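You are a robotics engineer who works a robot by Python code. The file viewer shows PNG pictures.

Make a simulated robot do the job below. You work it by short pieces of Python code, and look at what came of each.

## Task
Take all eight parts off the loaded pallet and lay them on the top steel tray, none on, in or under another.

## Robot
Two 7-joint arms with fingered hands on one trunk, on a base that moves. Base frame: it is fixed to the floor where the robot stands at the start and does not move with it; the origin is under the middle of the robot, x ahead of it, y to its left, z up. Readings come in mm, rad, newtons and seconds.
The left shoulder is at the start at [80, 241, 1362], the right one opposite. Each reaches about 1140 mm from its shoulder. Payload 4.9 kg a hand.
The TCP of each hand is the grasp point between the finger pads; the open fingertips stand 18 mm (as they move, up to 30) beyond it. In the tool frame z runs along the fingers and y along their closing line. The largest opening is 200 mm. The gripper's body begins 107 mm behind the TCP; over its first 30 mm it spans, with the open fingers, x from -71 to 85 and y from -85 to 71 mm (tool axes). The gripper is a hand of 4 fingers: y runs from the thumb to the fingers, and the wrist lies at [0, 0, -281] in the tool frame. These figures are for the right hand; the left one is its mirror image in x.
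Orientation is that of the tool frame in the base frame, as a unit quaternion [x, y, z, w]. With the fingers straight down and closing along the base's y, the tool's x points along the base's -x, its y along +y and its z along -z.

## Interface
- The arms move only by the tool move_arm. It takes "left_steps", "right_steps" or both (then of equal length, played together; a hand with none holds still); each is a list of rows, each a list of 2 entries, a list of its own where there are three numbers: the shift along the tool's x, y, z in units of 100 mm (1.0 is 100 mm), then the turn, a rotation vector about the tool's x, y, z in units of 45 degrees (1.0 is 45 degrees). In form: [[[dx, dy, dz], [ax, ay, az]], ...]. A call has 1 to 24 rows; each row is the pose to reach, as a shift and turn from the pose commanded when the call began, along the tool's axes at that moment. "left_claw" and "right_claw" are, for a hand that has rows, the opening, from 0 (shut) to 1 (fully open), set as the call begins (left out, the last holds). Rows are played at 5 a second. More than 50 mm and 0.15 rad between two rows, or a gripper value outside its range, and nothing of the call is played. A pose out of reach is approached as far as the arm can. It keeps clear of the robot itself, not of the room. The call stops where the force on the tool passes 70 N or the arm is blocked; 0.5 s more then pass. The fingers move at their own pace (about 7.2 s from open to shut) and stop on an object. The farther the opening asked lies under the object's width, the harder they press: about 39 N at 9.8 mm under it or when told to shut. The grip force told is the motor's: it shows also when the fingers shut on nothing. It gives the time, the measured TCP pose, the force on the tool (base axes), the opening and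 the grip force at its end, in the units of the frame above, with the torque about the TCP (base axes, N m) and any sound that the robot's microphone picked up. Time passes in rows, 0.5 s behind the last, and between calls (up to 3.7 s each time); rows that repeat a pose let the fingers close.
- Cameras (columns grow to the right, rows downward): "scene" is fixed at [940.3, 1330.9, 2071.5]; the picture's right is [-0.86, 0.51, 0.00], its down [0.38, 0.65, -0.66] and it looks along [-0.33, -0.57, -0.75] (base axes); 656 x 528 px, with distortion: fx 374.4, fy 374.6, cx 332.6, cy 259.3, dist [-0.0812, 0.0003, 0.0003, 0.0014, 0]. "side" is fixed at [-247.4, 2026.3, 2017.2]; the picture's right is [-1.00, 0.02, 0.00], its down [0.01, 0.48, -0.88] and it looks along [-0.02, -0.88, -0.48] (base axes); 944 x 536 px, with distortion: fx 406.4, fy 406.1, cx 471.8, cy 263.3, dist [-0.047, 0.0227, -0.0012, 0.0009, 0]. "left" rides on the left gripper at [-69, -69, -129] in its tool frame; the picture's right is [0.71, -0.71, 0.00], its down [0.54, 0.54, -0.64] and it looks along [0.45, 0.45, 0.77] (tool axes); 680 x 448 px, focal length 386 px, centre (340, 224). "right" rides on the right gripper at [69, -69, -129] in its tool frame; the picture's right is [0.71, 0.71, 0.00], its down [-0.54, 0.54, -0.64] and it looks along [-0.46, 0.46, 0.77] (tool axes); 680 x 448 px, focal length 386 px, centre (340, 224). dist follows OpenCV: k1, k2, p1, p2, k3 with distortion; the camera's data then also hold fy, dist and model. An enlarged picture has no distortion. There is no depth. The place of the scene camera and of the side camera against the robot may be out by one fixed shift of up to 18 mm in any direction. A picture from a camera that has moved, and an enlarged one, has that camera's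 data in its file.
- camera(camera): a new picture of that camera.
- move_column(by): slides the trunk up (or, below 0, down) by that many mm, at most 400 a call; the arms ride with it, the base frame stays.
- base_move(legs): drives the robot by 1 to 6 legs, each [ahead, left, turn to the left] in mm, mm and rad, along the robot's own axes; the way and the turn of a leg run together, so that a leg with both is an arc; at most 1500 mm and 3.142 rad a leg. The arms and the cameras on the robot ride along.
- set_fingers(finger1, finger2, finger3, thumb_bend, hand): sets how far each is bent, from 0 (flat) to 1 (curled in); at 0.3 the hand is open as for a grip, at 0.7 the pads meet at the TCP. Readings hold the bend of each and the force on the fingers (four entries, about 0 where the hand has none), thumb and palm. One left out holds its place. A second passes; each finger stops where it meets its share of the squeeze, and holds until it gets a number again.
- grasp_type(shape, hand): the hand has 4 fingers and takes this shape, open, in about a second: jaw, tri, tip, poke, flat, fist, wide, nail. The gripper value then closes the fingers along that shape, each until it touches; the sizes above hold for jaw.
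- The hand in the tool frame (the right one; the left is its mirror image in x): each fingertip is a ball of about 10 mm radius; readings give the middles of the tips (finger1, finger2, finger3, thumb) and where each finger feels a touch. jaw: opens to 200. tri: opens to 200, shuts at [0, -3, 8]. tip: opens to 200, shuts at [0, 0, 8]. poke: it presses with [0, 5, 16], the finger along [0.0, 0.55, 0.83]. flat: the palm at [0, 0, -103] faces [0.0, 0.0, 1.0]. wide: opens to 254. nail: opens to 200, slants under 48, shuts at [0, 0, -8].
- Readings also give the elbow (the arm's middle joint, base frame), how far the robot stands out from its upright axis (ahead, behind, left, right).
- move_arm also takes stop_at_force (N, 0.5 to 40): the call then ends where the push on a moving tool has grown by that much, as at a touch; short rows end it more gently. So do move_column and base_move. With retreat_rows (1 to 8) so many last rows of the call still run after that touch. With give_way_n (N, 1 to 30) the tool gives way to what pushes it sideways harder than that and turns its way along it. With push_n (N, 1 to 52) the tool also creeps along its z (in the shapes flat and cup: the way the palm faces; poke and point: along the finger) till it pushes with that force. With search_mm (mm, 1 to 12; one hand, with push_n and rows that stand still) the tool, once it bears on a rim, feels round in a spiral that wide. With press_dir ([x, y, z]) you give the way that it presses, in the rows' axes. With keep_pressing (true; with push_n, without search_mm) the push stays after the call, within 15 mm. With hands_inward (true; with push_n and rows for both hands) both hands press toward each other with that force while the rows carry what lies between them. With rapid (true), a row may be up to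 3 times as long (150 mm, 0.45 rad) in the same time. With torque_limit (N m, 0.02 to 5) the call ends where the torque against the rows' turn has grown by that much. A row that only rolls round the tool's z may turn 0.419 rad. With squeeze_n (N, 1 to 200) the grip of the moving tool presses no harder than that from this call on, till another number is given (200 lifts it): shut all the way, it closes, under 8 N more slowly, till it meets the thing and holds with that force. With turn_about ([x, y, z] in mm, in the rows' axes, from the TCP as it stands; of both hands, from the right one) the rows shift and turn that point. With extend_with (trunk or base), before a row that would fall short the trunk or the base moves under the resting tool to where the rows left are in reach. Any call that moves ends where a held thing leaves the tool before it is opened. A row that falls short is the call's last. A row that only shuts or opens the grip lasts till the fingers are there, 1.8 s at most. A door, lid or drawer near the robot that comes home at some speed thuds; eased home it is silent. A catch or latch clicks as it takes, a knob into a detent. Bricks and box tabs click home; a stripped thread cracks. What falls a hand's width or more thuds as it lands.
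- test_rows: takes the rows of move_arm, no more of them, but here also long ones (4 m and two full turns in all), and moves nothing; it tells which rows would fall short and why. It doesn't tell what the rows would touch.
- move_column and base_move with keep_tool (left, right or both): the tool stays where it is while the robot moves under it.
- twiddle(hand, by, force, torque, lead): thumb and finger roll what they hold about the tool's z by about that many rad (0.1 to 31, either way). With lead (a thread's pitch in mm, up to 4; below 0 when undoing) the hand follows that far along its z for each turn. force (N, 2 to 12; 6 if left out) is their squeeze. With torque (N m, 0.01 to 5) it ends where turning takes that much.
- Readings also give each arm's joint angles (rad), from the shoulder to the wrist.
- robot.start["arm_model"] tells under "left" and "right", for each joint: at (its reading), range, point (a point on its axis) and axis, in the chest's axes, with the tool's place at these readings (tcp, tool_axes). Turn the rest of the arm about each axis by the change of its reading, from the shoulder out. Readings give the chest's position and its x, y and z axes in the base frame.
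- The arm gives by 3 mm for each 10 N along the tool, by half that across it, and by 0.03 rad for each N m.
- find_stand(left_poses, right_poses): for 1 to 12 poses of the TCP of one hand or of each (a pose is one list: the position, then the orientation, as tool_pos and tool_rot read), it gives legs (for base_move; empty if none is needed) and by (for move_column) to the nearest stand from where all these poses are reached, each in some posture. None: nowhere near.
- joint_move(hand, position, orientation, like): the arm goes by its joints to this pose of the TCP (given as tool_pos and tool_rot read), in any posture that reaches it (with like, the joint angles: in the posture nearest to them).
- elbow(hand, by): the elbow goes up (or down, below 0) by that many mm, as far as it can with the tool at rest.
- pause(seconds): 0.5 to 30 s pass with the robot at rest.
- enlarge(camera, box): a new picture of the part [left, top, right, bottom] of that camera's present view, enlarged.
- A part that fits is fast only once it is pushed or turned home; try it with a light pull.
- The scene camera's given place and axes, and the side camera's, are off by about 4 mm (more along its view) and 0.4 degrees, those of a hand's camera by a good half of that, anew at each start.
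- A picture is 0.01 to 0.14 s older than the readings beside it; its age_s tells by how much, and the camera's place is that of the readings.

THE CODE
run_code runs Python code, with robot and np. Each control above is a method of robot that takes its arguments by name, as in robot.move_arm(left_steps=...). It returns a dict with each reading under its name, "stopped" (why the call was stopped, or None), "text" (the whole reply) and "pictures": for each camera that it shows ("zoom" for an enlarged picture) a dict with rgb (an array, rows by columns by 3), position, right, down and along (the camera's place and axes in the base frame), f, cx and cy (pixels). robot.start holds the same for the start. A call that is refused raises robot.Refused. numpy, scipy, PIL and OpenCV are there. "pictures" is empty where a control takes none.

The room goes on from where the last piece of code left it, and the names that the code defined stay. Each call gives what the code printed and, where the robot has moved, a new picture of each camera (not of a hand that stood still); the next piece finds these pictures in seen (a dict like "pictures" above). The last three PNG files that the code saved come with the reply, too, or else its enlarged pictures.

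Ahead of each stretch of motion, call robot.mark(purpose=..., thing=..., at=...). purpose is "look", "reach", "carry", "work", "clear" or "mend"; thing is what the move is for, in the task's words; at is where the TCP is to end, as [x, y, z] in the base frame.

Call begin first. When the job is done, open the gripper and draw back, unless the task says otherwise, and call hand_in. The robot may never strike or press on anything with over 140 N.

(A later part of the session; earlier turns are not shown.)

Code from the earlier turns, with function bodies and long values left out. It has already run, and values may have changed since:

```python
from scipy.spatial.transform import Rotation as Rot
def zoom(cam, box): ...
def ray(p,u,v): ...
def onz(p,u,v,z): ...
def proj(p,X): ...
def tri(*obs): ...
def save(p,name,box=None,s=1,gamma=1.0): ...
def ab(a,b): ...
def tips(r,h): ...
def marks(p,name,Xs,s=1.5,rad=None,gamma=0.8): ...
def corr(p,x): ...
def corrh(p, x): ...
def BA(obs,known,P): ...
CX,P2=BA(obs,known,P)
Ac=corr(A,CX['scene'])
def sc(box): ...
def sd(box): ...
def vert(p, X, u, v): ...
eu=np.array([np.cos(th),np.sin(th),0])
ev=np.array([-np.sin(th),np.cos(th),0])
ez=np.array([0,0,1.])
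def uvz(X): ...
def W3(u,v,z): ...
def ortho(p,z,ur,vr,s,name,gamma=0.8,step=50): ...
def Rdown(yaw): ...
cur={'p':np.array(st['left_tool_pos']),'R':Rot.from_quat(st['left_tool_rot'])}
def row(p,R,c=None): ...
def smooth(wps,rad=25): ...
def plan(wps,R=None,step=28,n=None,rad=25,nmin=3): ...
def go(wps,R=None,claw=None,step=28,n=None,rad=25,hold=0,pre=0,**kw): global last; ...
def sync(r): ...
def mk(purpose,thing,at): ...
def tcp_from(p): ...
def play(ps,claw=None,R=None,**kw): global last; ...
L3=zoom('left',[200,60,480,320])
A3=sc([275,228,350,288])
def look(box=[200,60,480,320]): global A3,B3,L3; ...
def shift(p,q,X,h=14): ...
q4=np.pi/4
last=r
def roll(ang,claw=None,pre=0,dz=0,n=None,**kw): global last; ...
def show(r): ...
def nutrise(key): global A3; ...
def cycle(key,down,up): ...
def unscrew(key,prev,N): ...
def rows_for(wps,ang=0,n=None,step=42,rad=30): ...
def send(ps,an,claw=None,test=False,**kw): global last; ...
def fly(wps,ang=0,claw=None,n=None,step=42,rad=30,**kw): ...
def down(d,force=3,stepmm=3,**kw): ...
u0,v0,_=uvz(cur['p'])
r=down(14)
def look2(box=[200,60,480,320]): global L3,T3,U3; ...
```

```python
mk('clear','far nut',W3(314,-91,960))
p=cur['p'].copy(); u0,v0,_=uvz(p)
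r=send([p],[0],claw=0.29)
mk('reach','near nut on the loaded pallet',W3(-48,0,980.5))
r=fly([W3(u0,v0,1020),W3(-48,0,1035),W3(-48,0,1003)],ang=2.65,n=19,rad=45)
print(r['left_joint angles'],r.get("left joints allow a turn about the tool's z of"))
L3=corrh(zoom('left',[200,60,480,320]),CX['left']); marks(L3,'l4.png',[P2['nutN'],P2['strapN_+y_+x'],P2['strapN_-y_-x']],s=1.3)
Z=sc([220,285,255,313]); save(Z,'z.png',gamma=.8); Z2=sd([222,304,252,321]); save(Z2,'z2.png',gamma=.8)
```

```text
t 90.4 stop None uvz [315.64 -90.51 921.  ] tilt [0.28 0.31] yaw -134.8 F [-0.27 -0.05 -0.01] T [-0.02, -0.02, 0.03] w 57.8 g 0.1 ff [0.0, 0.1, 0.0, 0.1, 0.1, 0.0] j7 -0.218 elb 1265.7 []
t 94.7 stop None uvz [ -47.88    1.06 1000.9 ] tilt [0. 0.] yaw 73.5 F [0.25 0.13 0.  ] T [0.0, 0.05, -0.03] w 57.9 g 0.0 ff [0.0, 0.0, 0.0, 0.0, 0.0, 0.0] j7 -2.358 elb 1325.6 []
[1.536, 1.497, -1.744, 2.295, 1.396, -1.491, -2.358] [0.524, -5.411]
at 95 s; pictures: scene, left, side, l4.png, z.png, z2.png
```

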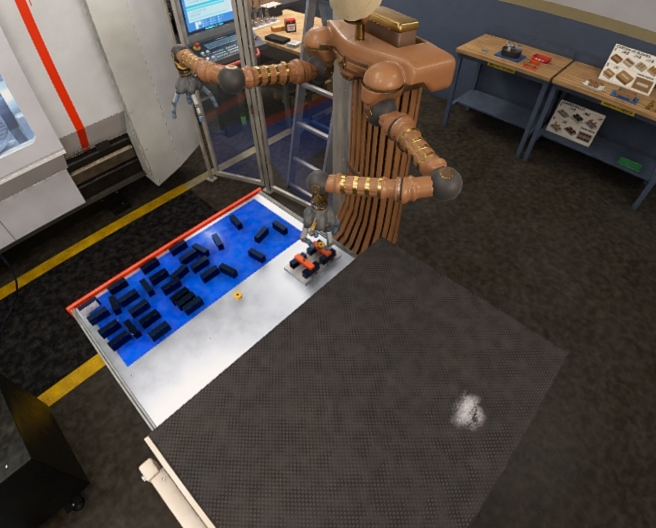

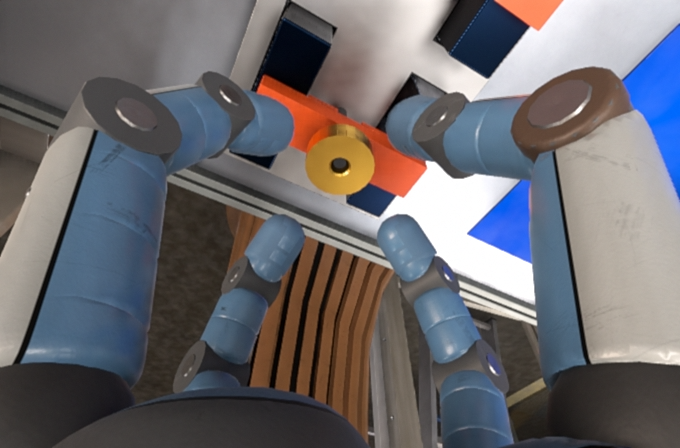

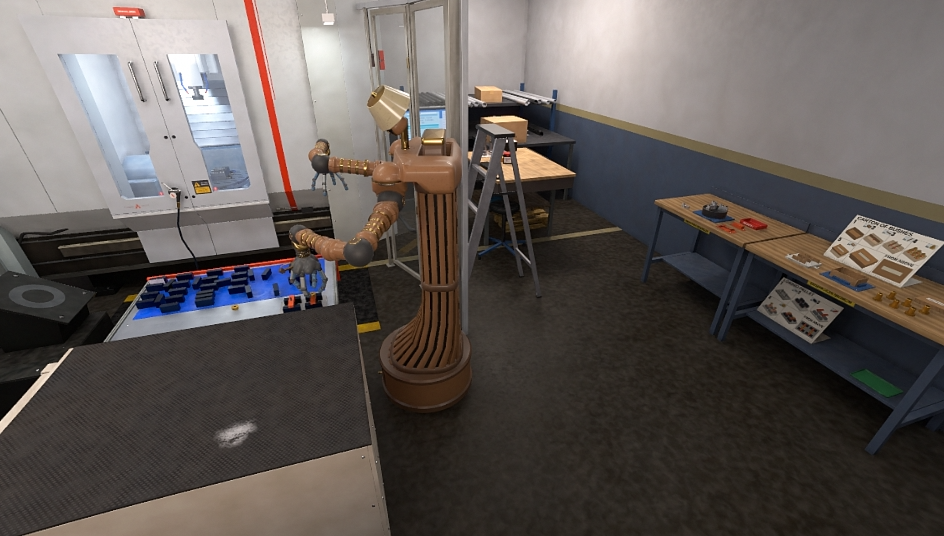

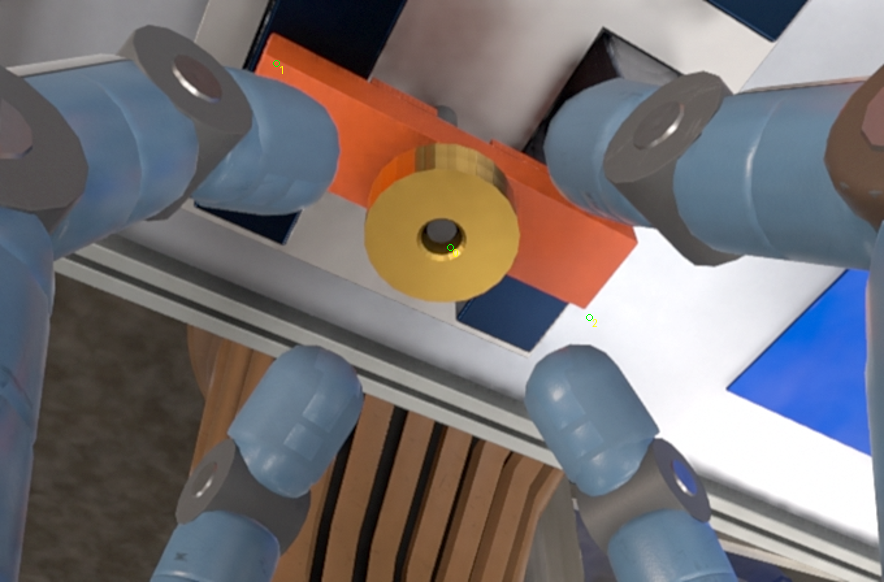

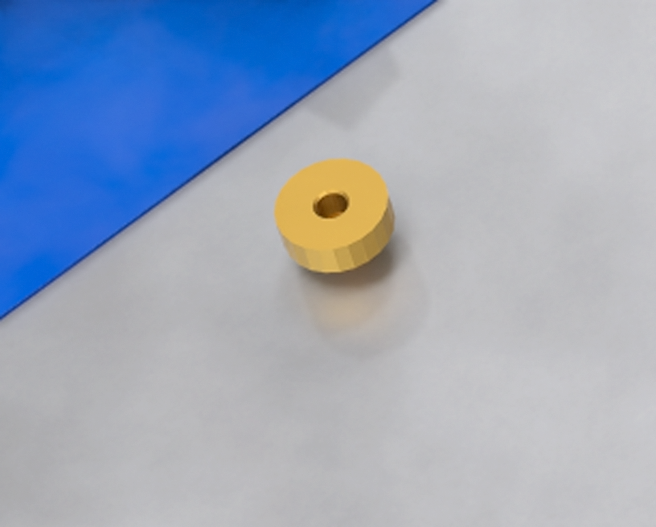

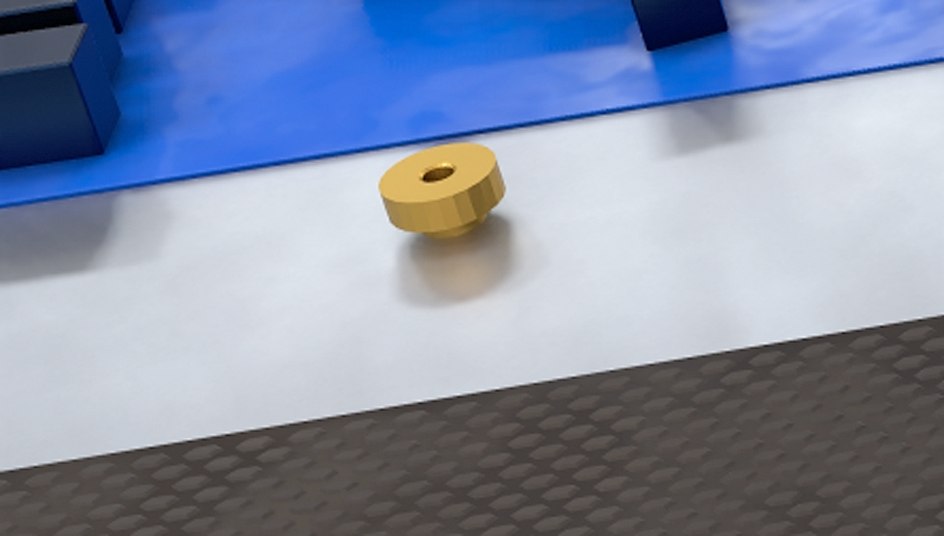

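```python
r=fly([W3(-48.7,-0.3,981.5)],ang=0.2,n=4)
mk('work','unscrew the near nut',W3(-48,0,988))
if np.linalg.norm(r['left_ft_force'])<3:
    r=roll(-5.2,claw=0.0,pre=1,dz=1.2,squeeze_n=12,n=16); print(r.get('left_touch'))
    print(nutrise('nutN'))
look()
```

```text
t 95.9 stop None uvz [-48.66   0.57 981.8 ] tilt [0.02 0.26] yaw 62.1 F [-0.43  0.65 -0.4 ] T [0.02, 0.01, 0.0] w 57.9 g 0.1 ff [0.0, 0.0, 0.0, 0.0, 0.0, 0.0] j7 -2.553 elb 1318.6 []
t 101.4 stop None uvz [-49.68   2.35 982.  ] tilt [0.02 0.11] yaw 0.1 F [-2.24  3.61 -0.7 ] T [0.08, -0.05, 0.0] w 28.4 g 12.4 ff [11.8, 11.9, 11.0, 0.0, 10.0, 0.0] j7 2.478 elb 1123.6 []
[[-15.8, -1.2, 8.3], [0.4, 15.0, 7.8], [15.4, 0.1, 8.7], [-0.3, -15.9, 6.6]]
   rise (array([ 0.  , -1.88]), 1.24, 0.98) pallet (array([-0.12,  0.  ]), 0.01, 0.97)
(1.24, 0.98, np.float64(0.125))
at 101 s; pictures: scene, left, side, l4.png, a.png, b.png
```

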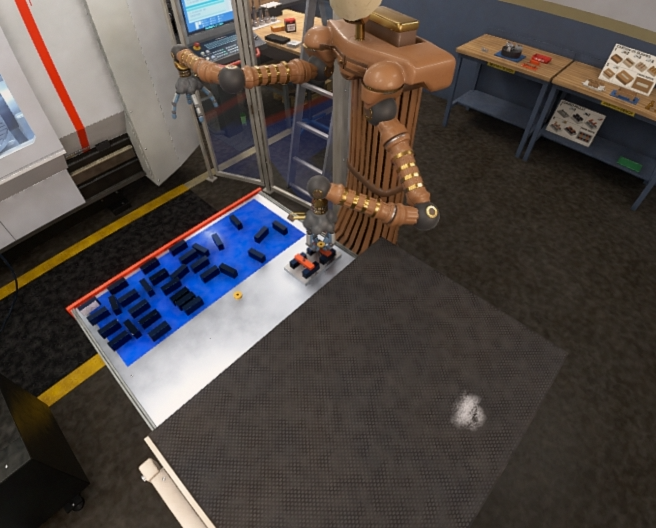

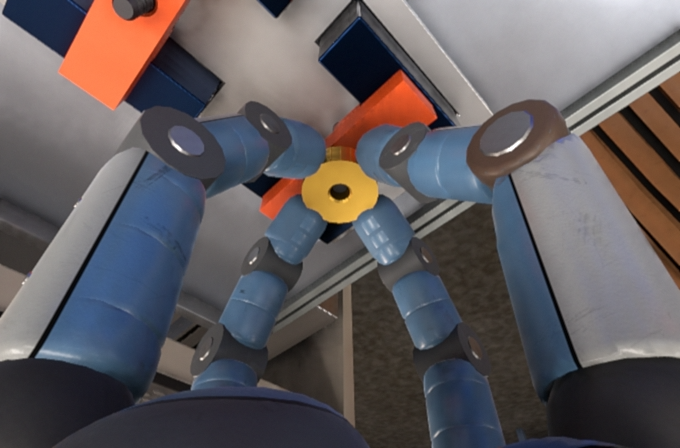

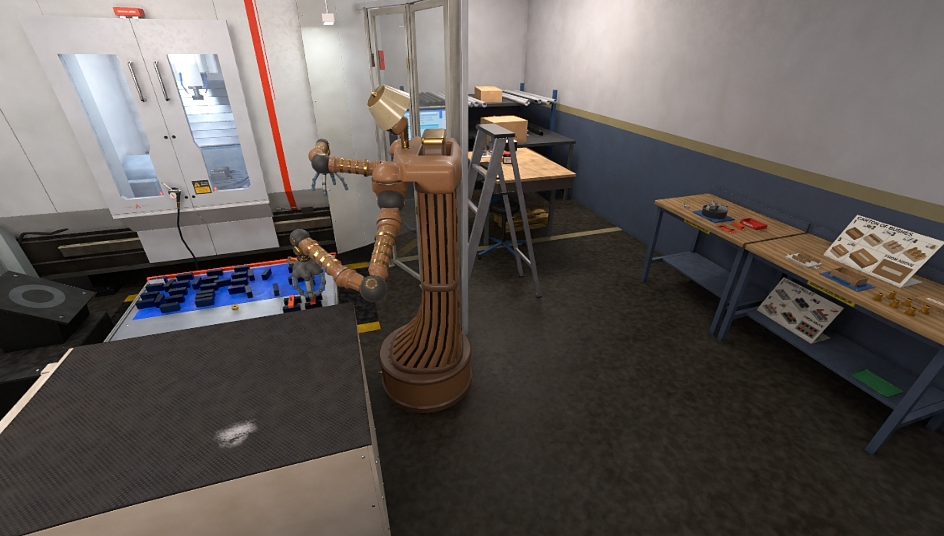

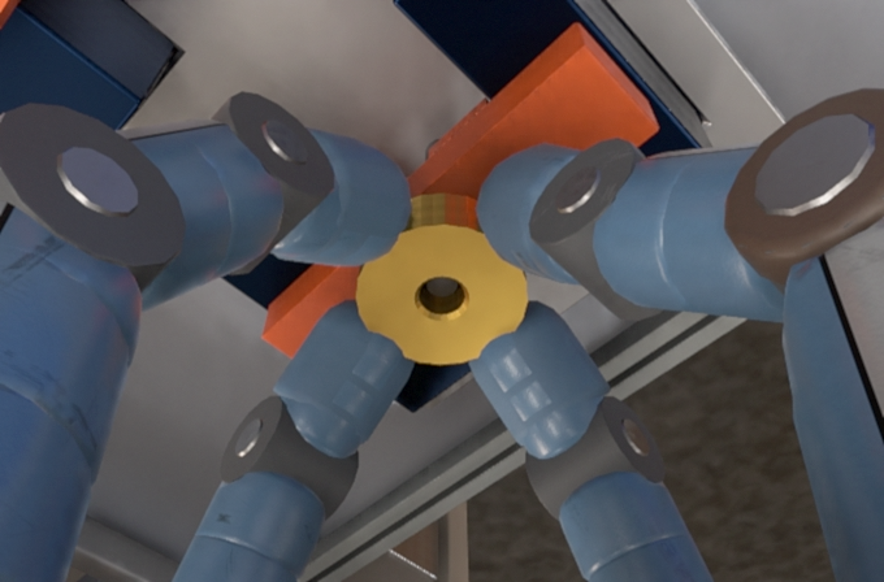

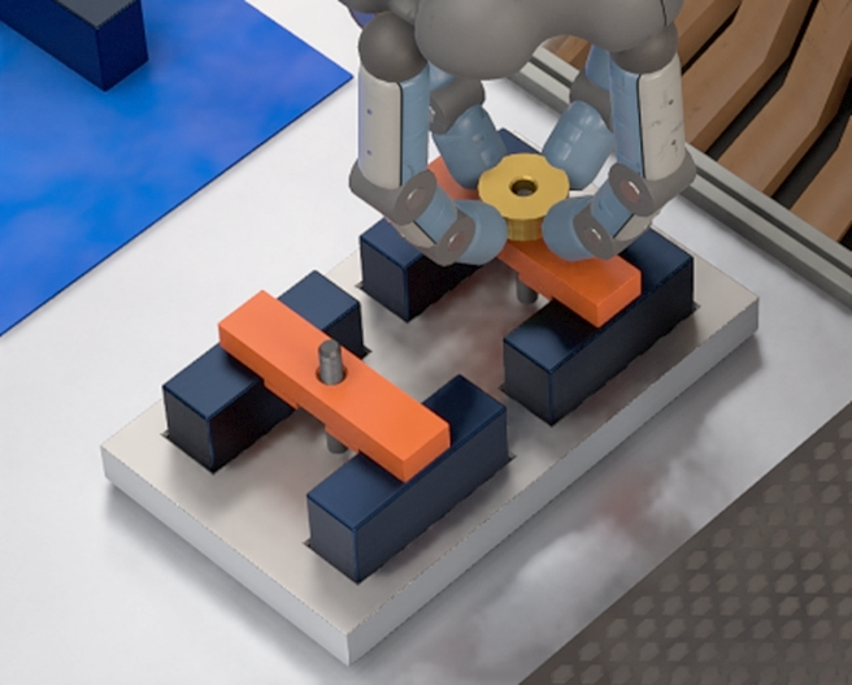

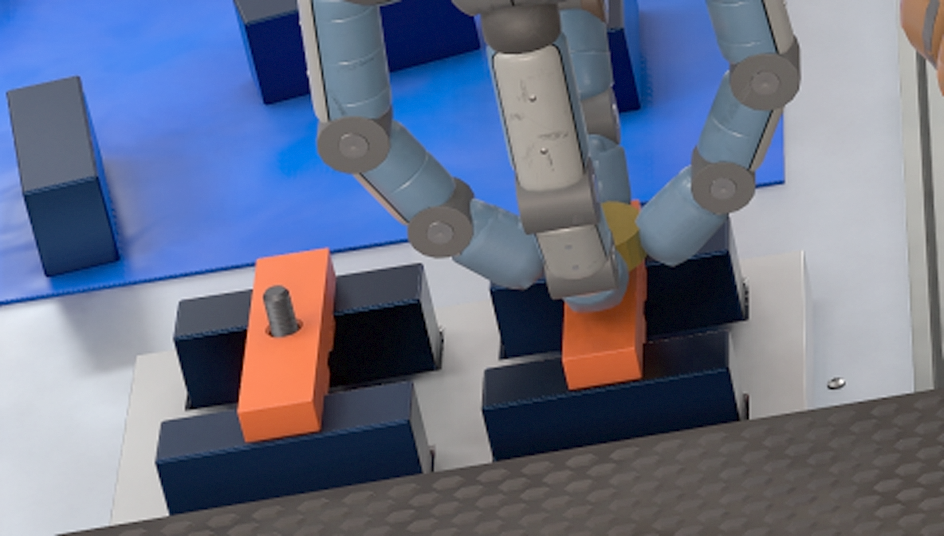

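```python
def cycle(key,down_,up):
    r=roll(5.2,claw=0.23,pre=1,dz=-down_)
    if r['stopped']: return None
    r=roll(-5.2,claw=0.0,pre=1,dz=up,squeeze_n=10)
    if r['stopped']: return None
    print('   touch',r.get('left_touch'))
    return nutrise(key)
prev=1.24
for i,(dn,up) in enumerate([(0,1.1),(0,3.0),(2.0,3.0),(2.0,3.0),(2,3),(2,3)]):
    c=cycle('nutN',dn,up)
    if c is None: print('stopped'); break
    d=c[0]-prev; prev=c[0]; Fz=last['left_ft_force'][2]
    if (up>2 and Fz>-2.0) or d>1.7 or d<0.4 or c[1]<0.85 or c[2]>1.5 or np.linalg.norm(last['left_ft_force'])>12: print('check',Fz,d,c); break
look()
```

```text
t 106.0 stop None uvz [-47.83   0.21 982.  ] tilt [0.02 0.26] yaw 62.0 F [ 0.17 -0.47 -0.1 ] T [-0.01, -0.02, -0.01] w 45.7 g 0.0 ff [0.1, 0.0, 0.1, 0.1, 0.0, 0.0] j7 -2.524 elb 1381.7 []
t 110.8 stop None uvz [-47.89   1.38 982.6 ] tilt [ 0.11 -0.02] yaw 0.2 F [-0.08  3.16  0.  ] T [0.03, 0.0, -0.04] w 26.2 g 10.1 ff [11.9, 10.0, 9.4, 0.0, 8.2, 0.1] j7 2.574 elb 1205.2 []
   touch [[-16.9, 1.8, 8.6], [-0.7, 16.2, 7.7], [15.6, -0.7, 8.1], [0.2, -15.6, 8.2]]
   rise (array([-0.12, -3.38]), 2.24, 0.97) pallet (array([-0.12, -0.12]), 0.1, 0.98)
t 115.4 stop None uvz [-47.51   1.58 982.8 ] tilt [ 0.09 -0.21] yaw 61.9 F [0.38 1.24 0.8 ] T [0.01, -0.03, 0.02] w 46.5 g 0.1 ff [0.0, 0.0, 0.0, 0.0, 0.0, 0.0] j7 -2.524 elb 1394.6 []
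t 120.2 stop None uvz [-48.64   0.98 983.1 ] tilt [-0.18  0.37] yaw -0.0 F [-0.14  2.97 -4.8 ] T [0.07, 0.01, -0.04] w 28.0 g 10.2 ff [8.3, 8.3, 8.1, 0.0, 6.6, 0.0] j7 2.585 elb 1225.8 []
   touch [[-16.0, 0.9, 8.2], [0.0, 16.5, 7.6], [16.0, -0.6, 8.6], [-0.8, -15.3, 7.0]]
   rise (array([-0.12, -5.  ]), 3.32, 0.98) pallet (array([-0.25, -0.12]), 0.11, 0.97)
t 125.8 stop None uvz [-48.59   0.45 983.5 ] tilt [-0.04  0.11] yaw 61.5 F [-0.57  0.18 -0.3 ] T [0.02, -0.01, 0.0] w 46.6 g 0.1 ff [0.1, 0.0, 0.1, 0.1, 0.1, 0.1] j7 -2.522 elb 1409.0 []
t 130.5 stop None uvz [-47.66   1.1  985.5 ] tilt [0. 0.] yaw 0.3 F [-0.08  3.16 -5.3 ] T [0.07, -0.03, -0.04] w 25.1 g 10.5 ff [9.9, 9.5, 7.5, 0.0, 8.3, 0.1] j7 2.597 elb 1234.1 []
   touch [[-16.1, 0.4, 9.3], [1.2, 16.3, 8.9], [16.1, 0.3, 8.3], [-0.9, -14.7, 7.7]]
   rise (array([-0.25, -6.62]), 4.4, 0.97) pallet (array([-0.12, -0.12]), 0.1, 0.97)
t 136.0 stop None uvz [-48.07   1.12 985.3 ] tilt [ 0.09 -0.21] yaw 61.9 F [ 0.16 -0.15  0.1 ] T [0.02, 0.0, -0.02] w 45.0 g 0.0 ff [0.0, 0.1, 0.0, 0.0, 0.0, 0.0] j7 -2.52 elb 1412.9 []
t 140.8 stop None uvz [-48.47   0.83 987.8 ] tilt [-0.02 -0.11] yaw -0.1 F [-0.08  0.76 -1.1 ] T [0.02, -0.01, 0.01] w 26.9 g 7.5 ff [9.7, 9.4, 8.6, 0.0, 9.8, 0.0] j7 2.595 elb 1245.5 []
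   touch [[-16.2, 1.2, 8.1], [0.4, 16.7, 8.2], [16.5, -1.2, 8.1], [-0.9, -15.4, 8.6]]
   rise (array([ -0.5, -12. ]), 7.98, 0.97) pallet (array([-0.12, -0.12]), 0.1, 0.99)
check -1.1 3.58 (7.98, 0.97, np.float64(0.1767766952966369))
at 141 s; pictures: scene, left, side, l4.png, a.png, b.png
```

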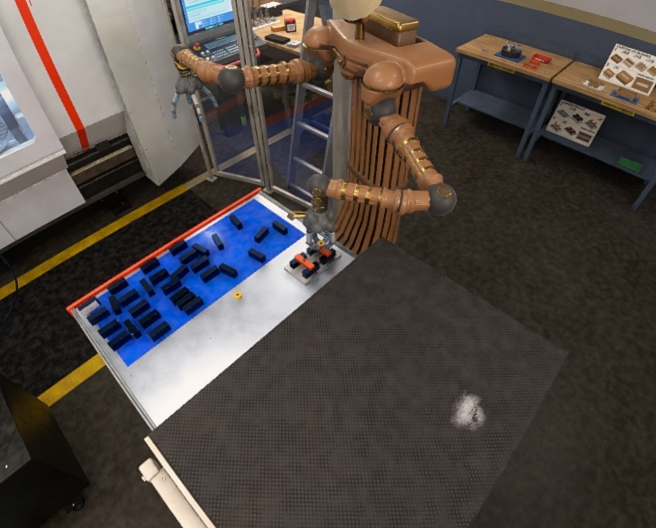

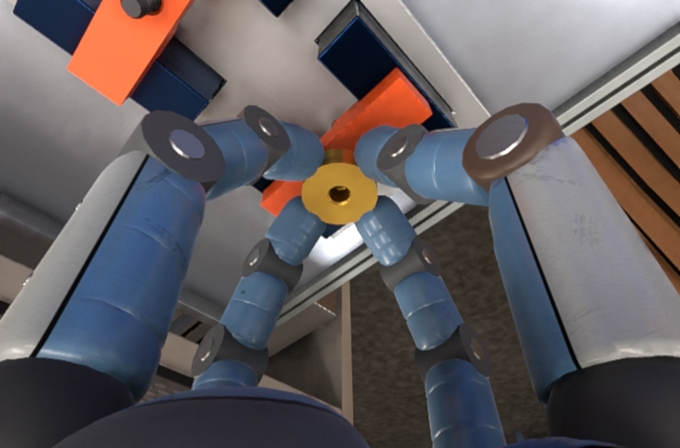

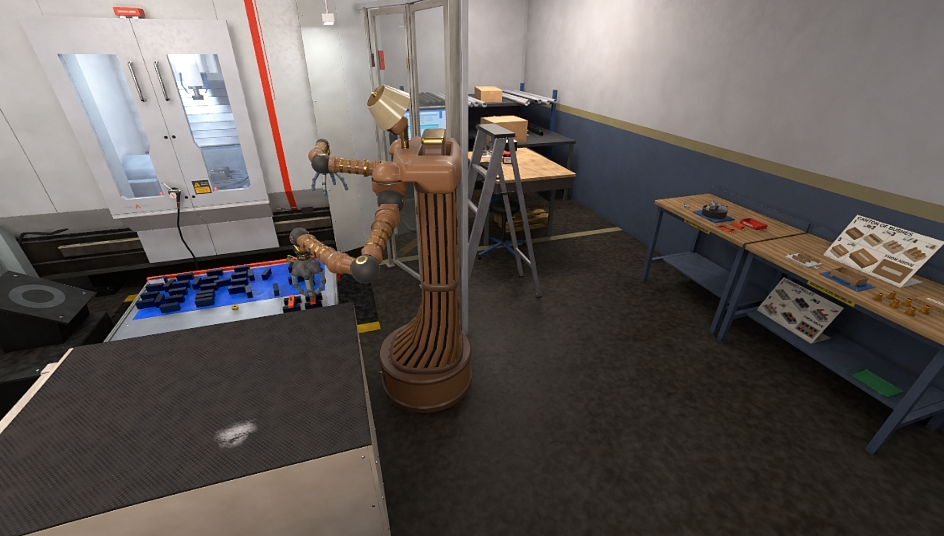

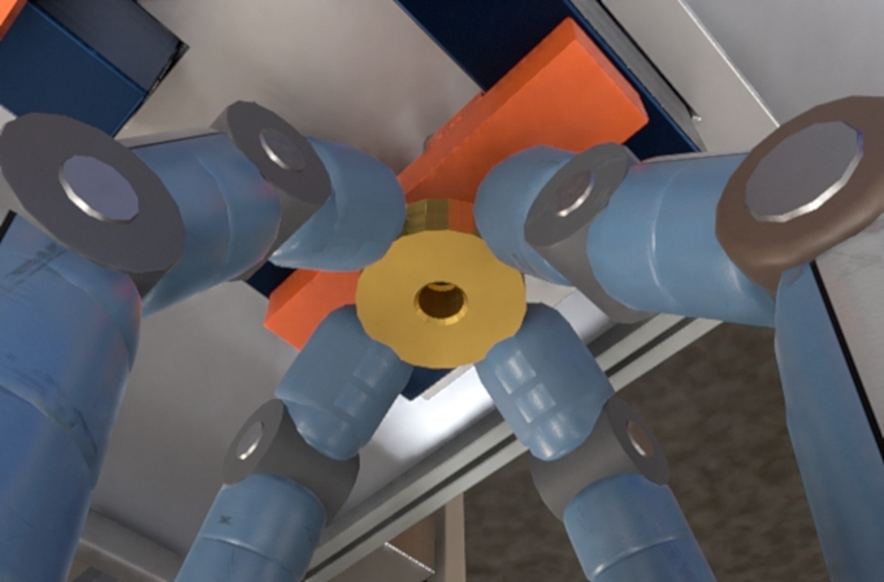

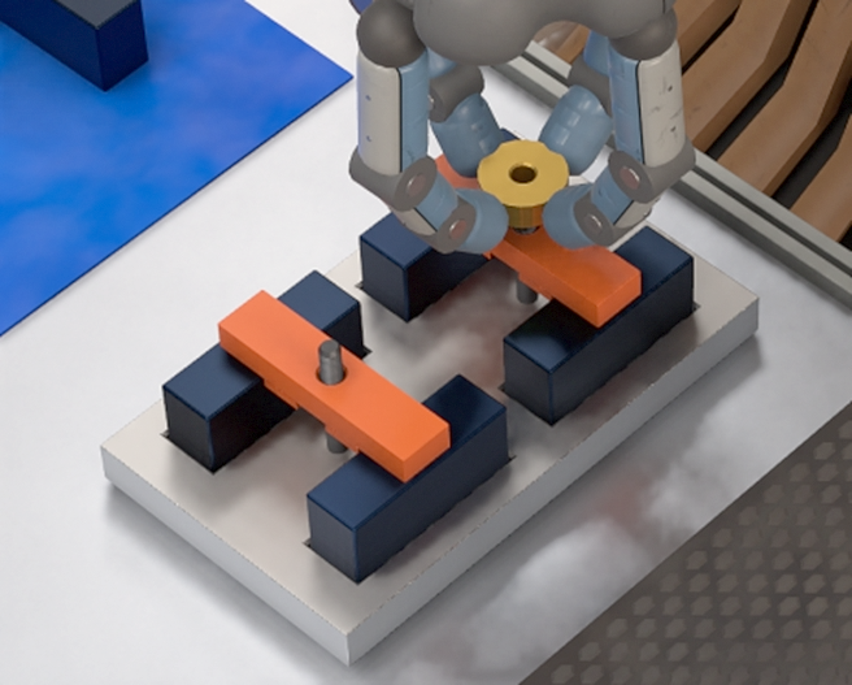

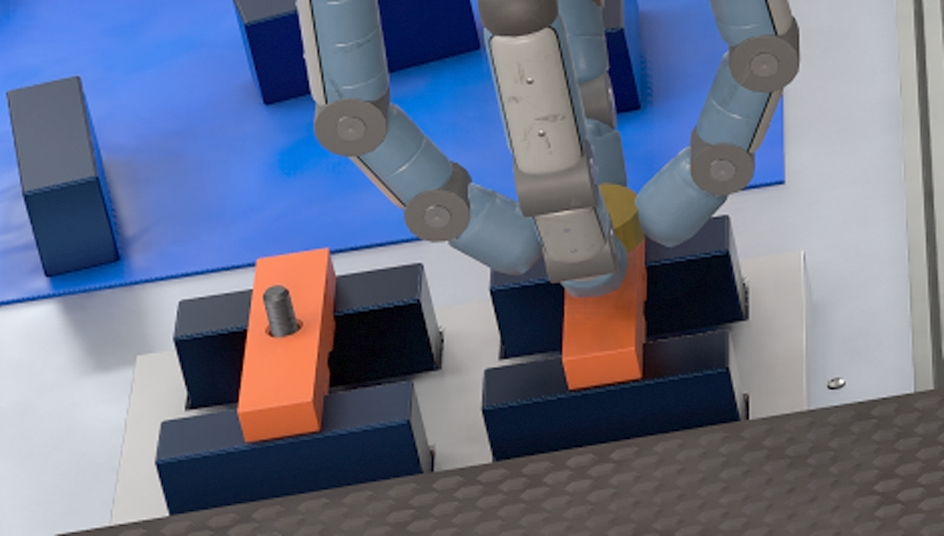

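```python
def yaw_now():
    y=cur['R'].apply([0,1,0]); return np.arctan2(-y@eu,y@ev)
def to_yaw(d): return float(yaw_now()-np.radians(d))
print(np.degrees(yaw_now()),uvz(cur['p']))
mk('carry','near nut to the top steel tray',W3(255,-90,921))
u0,v0,_=uvz(cur['p'])
r=fly([W3(u0,v0,1028),W3(255,-90,1005),W3(255,-90,928)],ang=to_yaw(-45),n=18,rad=28)
assert r['stopped'] is None and r['left_width']>20
r=down(11)
assert r['stopped'] is not None
mk('clear','near nut',W3(255,-90,960))
p=cur['p'].copy(); u0,v0,_=uvz(p)
r=send([p],[0],claw=0.26)
mk('reach','far strap on the loaded pallet',W3(48,0,962.7))
r=fly([W3(u0,v0,1015),W3(47.5,0,1030),W3(47.5,0,995)],ang=to_yaw(-90),claw=0.58,n=15,rad=40)
L3=corrh(zoom('left',[140,0,540,340]),CX['left']); marks(L3,'l4.png',[P2[k] for k in P2 if k.startswith('strap')],s=1.5)
T3=sc([205,230,355,350]); save(T3,'a.png',s=1.6,gamma=.8)
print(uvz(tips(r,'left')))
```

```text
1.2195581928798154e-14 [-48.7  -0.3 988.8]
t 144.9 stop None uvz [254.2  -89.99 927.1 ] tilt [0.08 0.35] yaw -44.8 F [ 0.07 -0.12 -1.1 ] T [-0.02, 0.04, -0.01] w 26.6 g 10.0 ff [9.4, 9.6, 8.5, 0.0, 9.5, 0.0] j7 1.501 elb 1264.3 []
t 146.2 stop stopped in row 4 (left hand): the force on the tool changed by as much as was asked; the commanded pose now lies on the row's line, as far along as the tool got uvz [256.63 -88.54 921.4 ] tilt [0.02 0.26] yaw -44.8 F [ 0.62  0.65 -0.3 ] T [0.01, -0.04, -0.02] w 26.6 g 10.2 ff [9.9, 9.2, 8.5, 0.0, 9.8, 0.1] j7 1.496 elb 1259.3 []
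t 147.6 stop None uvz [254.64 -88.88 921.  ] tilt [0.02 0.26] yaw -44.8 F [0.22 0.01 0.25] T [0.01, 0.01, -0.01] w 51.7 g 0.0 ff [0.1, 0.0, 0.1, 0.0, 0.0, 0.1] j7 1.497 elb 1259.1 []
t 151.1 stop None uvz [ 46.06   1.47 993.3 ] tilt [ 0.32 -0.05] yaw -90.0 F [-0.89  0.17 -0.2 ] T [-0.02, -0.03, 0.0] w 115.0 g 0.1 ff [0.0, 0.0, 0.0, 0.1, 0.0, 0.0] j7 0.946 elb 1293.5 []
[[ 46.46 -66.04 985.46]
 [114.2    1.22 985.58]
 [ 45.65  68.76 985.14]
 [-19.99   1.81 984.73]]
at 151 s; pictures: scene, left, side, l4.png, a.png
```

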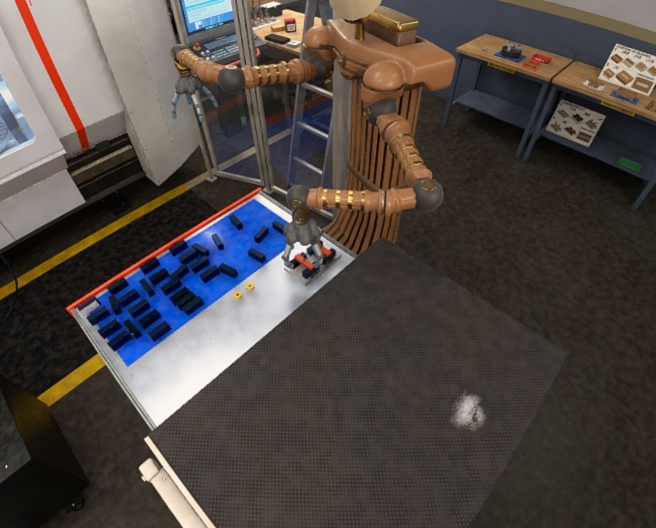

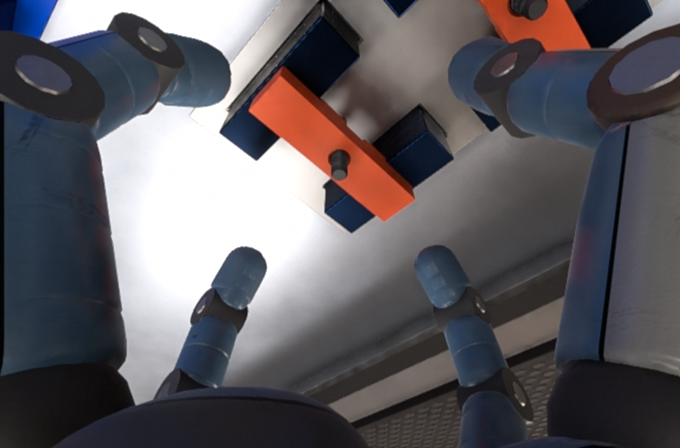

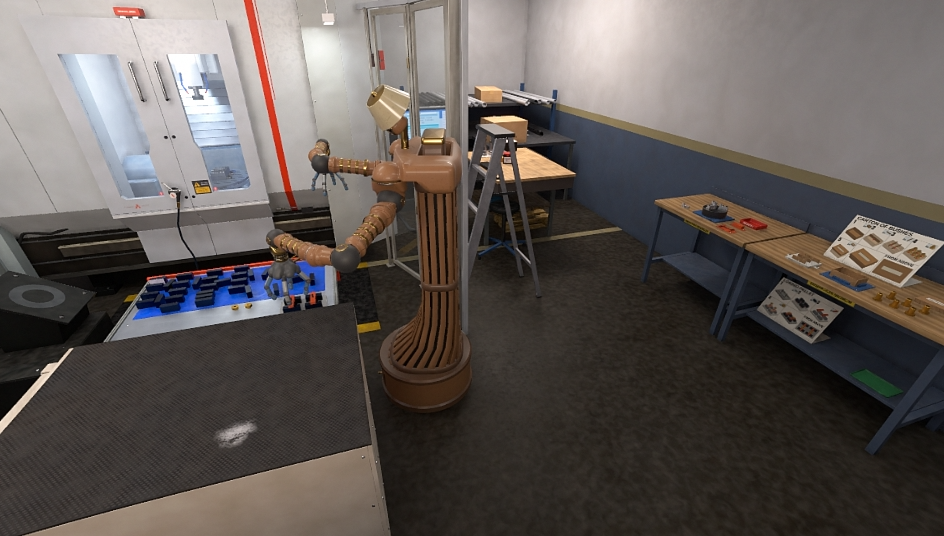

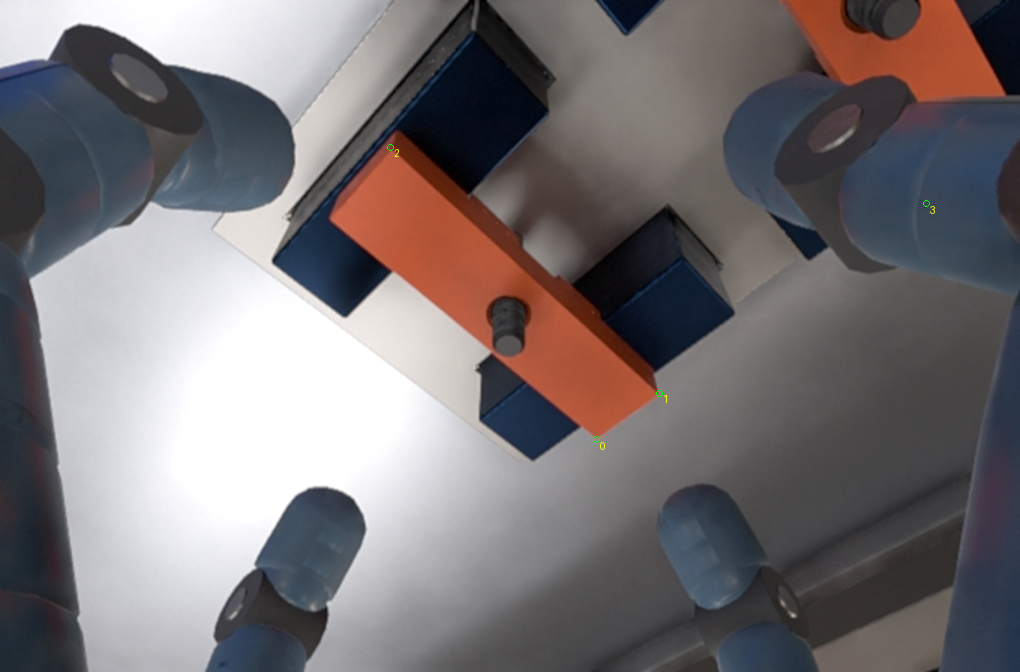

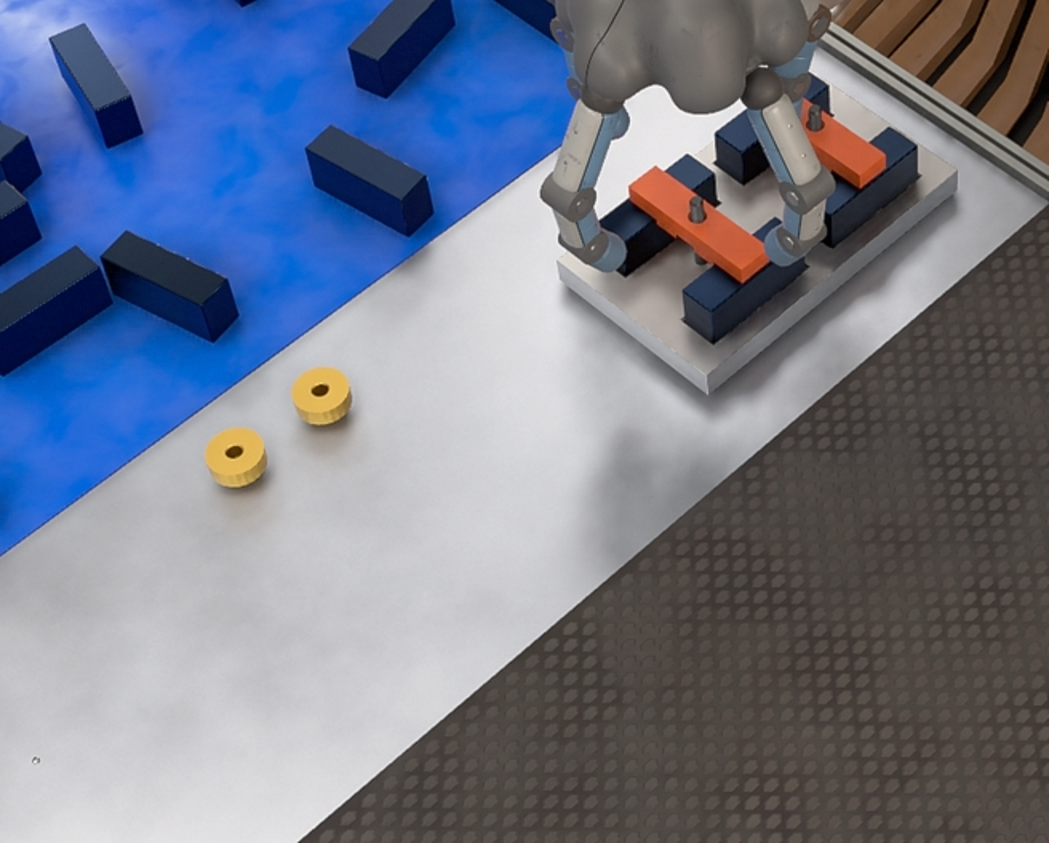

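```python
r=fly([W3(48.5,-0.5,964.0)],n=6)
print(uvz(tips(r,'left')))
if np.linalg.norm(r['left_ft_force'])<3 and abs(r['left_tool_pos'][2]-962.7)<1.6:
    r=robot.set_fingers(finger1=0.56,finger3=0.56,finger2=0.7,thumb_bend=0.7,hand='left'); last=r; show(r)
    print(uvz(tips(r,'left')),r.get('left_touch'),r['left_bend'])
look([140,0,540,340])
```

```text
t 152.7 stop None uvz [ 47.22  -2.23 962.4 ] tilt [0.25 0.04] yaw -90.0 F [ 0.53  0.36 -0.8 ] T [0.01, 0.03, 0.03] w 115.0 g 0.2 ff [0.1, 0.0, 0.1, 0.0, 0.0, 0.0] j7 0.937 elb 1278.0 []
[[ 47.62 -69.73 954.45]
 [115.36  -2.47 954.6 ]
 [ 46.8   65.07 954.35]
 [-18.84  -1.88 953.91]]
t 154.0 stop None uvz [ 47.25  -1.82 962.6 ] tilt [0.25 0.04] yaw -90.0 F [0.01 0.38 0.05] T [0.04, -0.01, -0.01] w 61.6 g 1.5 ff [1.1, 0.0, 1.8, 0.0, 0.1, 0.1] j7 0.937 elb 1278.0 []
[[ 46.75 -55.61 953.26]
 [106.19  -2.05 951.96]
 [ 47.42  52.89 953.74]
 [ -6.6   -2.38 949.66]] [[-44.9, -0.2, 9.2], None, [46.7, 1.0, 10.2], None] [0.52, 0.5, 0.52, 0.57]
at 154 s; pictures: scene, left, side, l4.png, a.png, b.png
```

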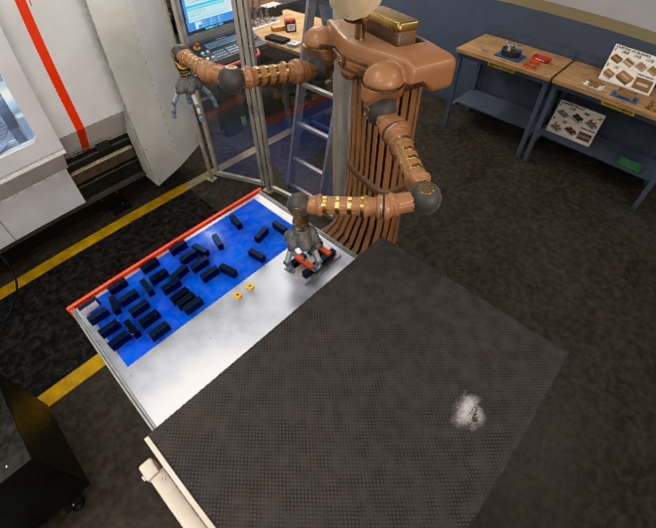

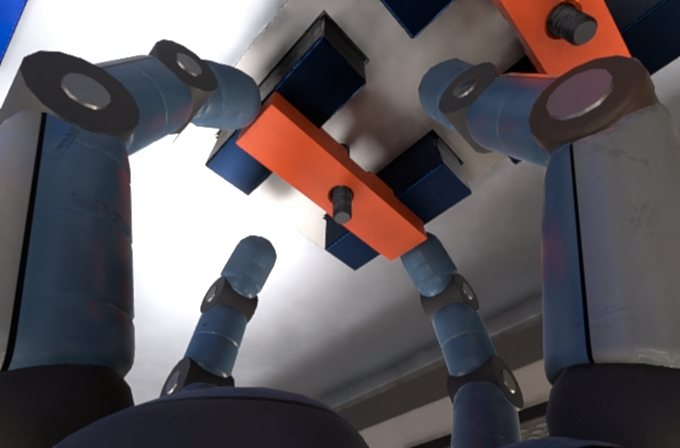

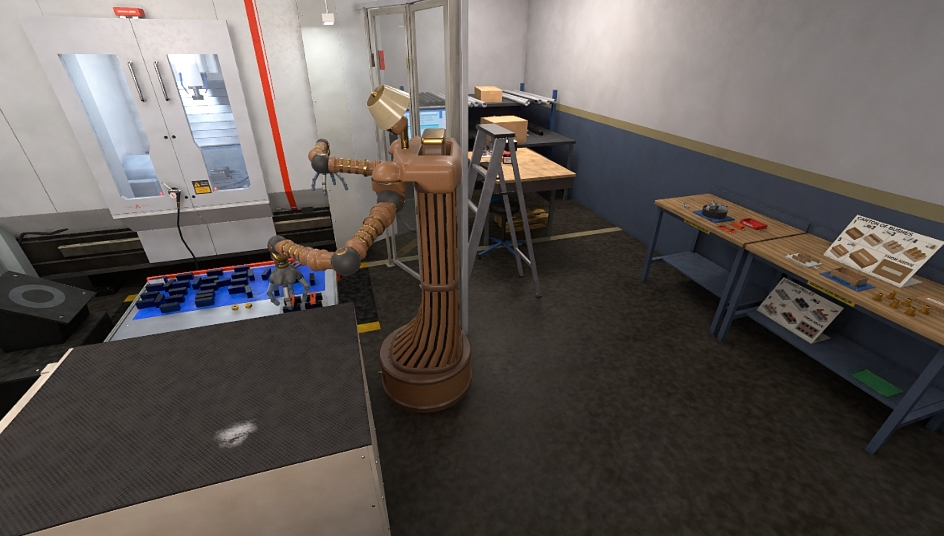

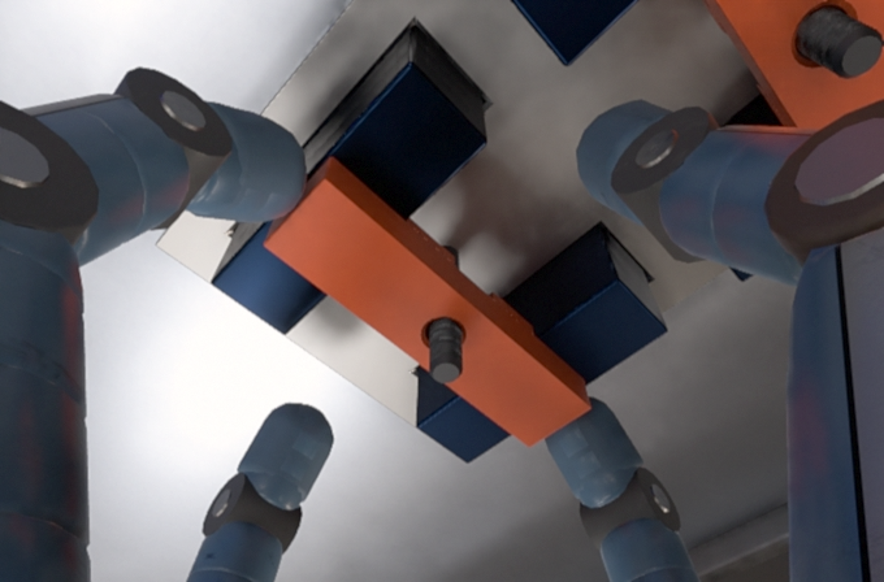

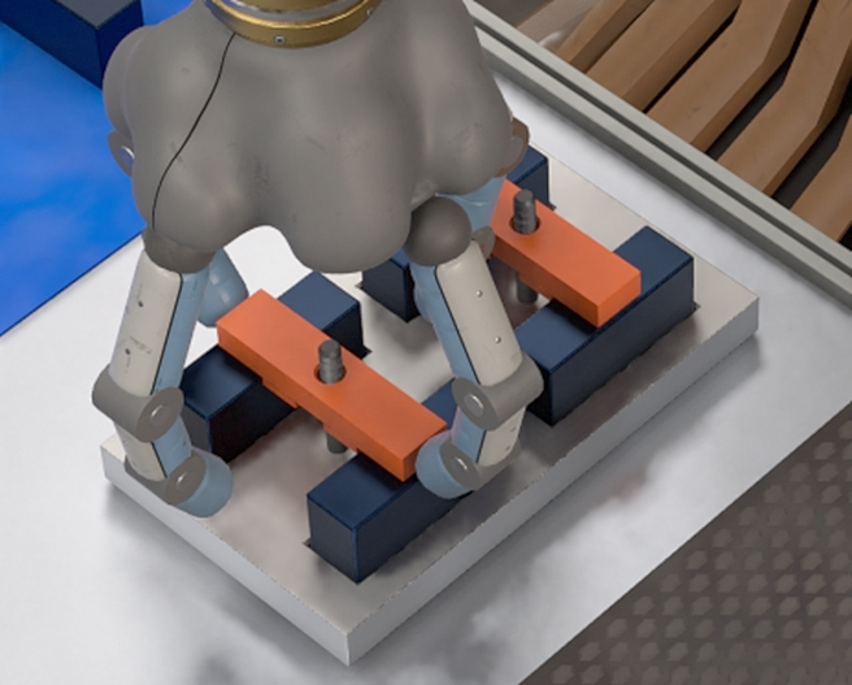

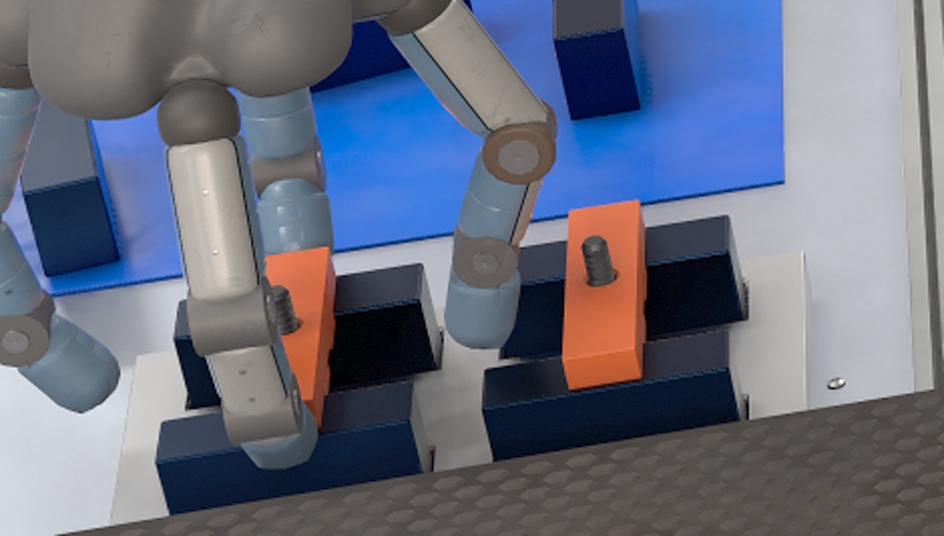

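```python
p=cur['p'].copy()
r=send([p,p+ev*1.0+ez*0.3],[0,0],claw=0.0,squeeze_n=12)
print(uvz(tips(r,'left')),r.get('left_touch'),r['left_bend'])
look([140,0,540,340])
```

```text
t 156.9 stop None uvz [ 48.2   -0.75 963.4 ] tilt [0.25 0.04] yaw -90.0 F [ 0.12  0.07 -0.5 ] T [-0.03, -0.02, 0.03] w 44.1 g 11.8 ff [10.6, 9.0, 10.5, 0.0, 8.9, 0.1] j7 0.935 elb 1277.3 []
[[ 48.6  -52.55 955.76]
 [ 67.43  -0.46 956.28]
 [ 47.97  53.75 955.34]
 [ 29.83  -0.34 956.32]] [[-45.2, 0.2, 8.1], [0.0, 11.7, 6.7], [47.2, 0.4, 8.7], [0.5, -10.5, 7.4]] [0.53, 0.67, 0.52, 0.66]
at 157 s; pictures: scene, left, side, l4.png, a.png, b.png
```

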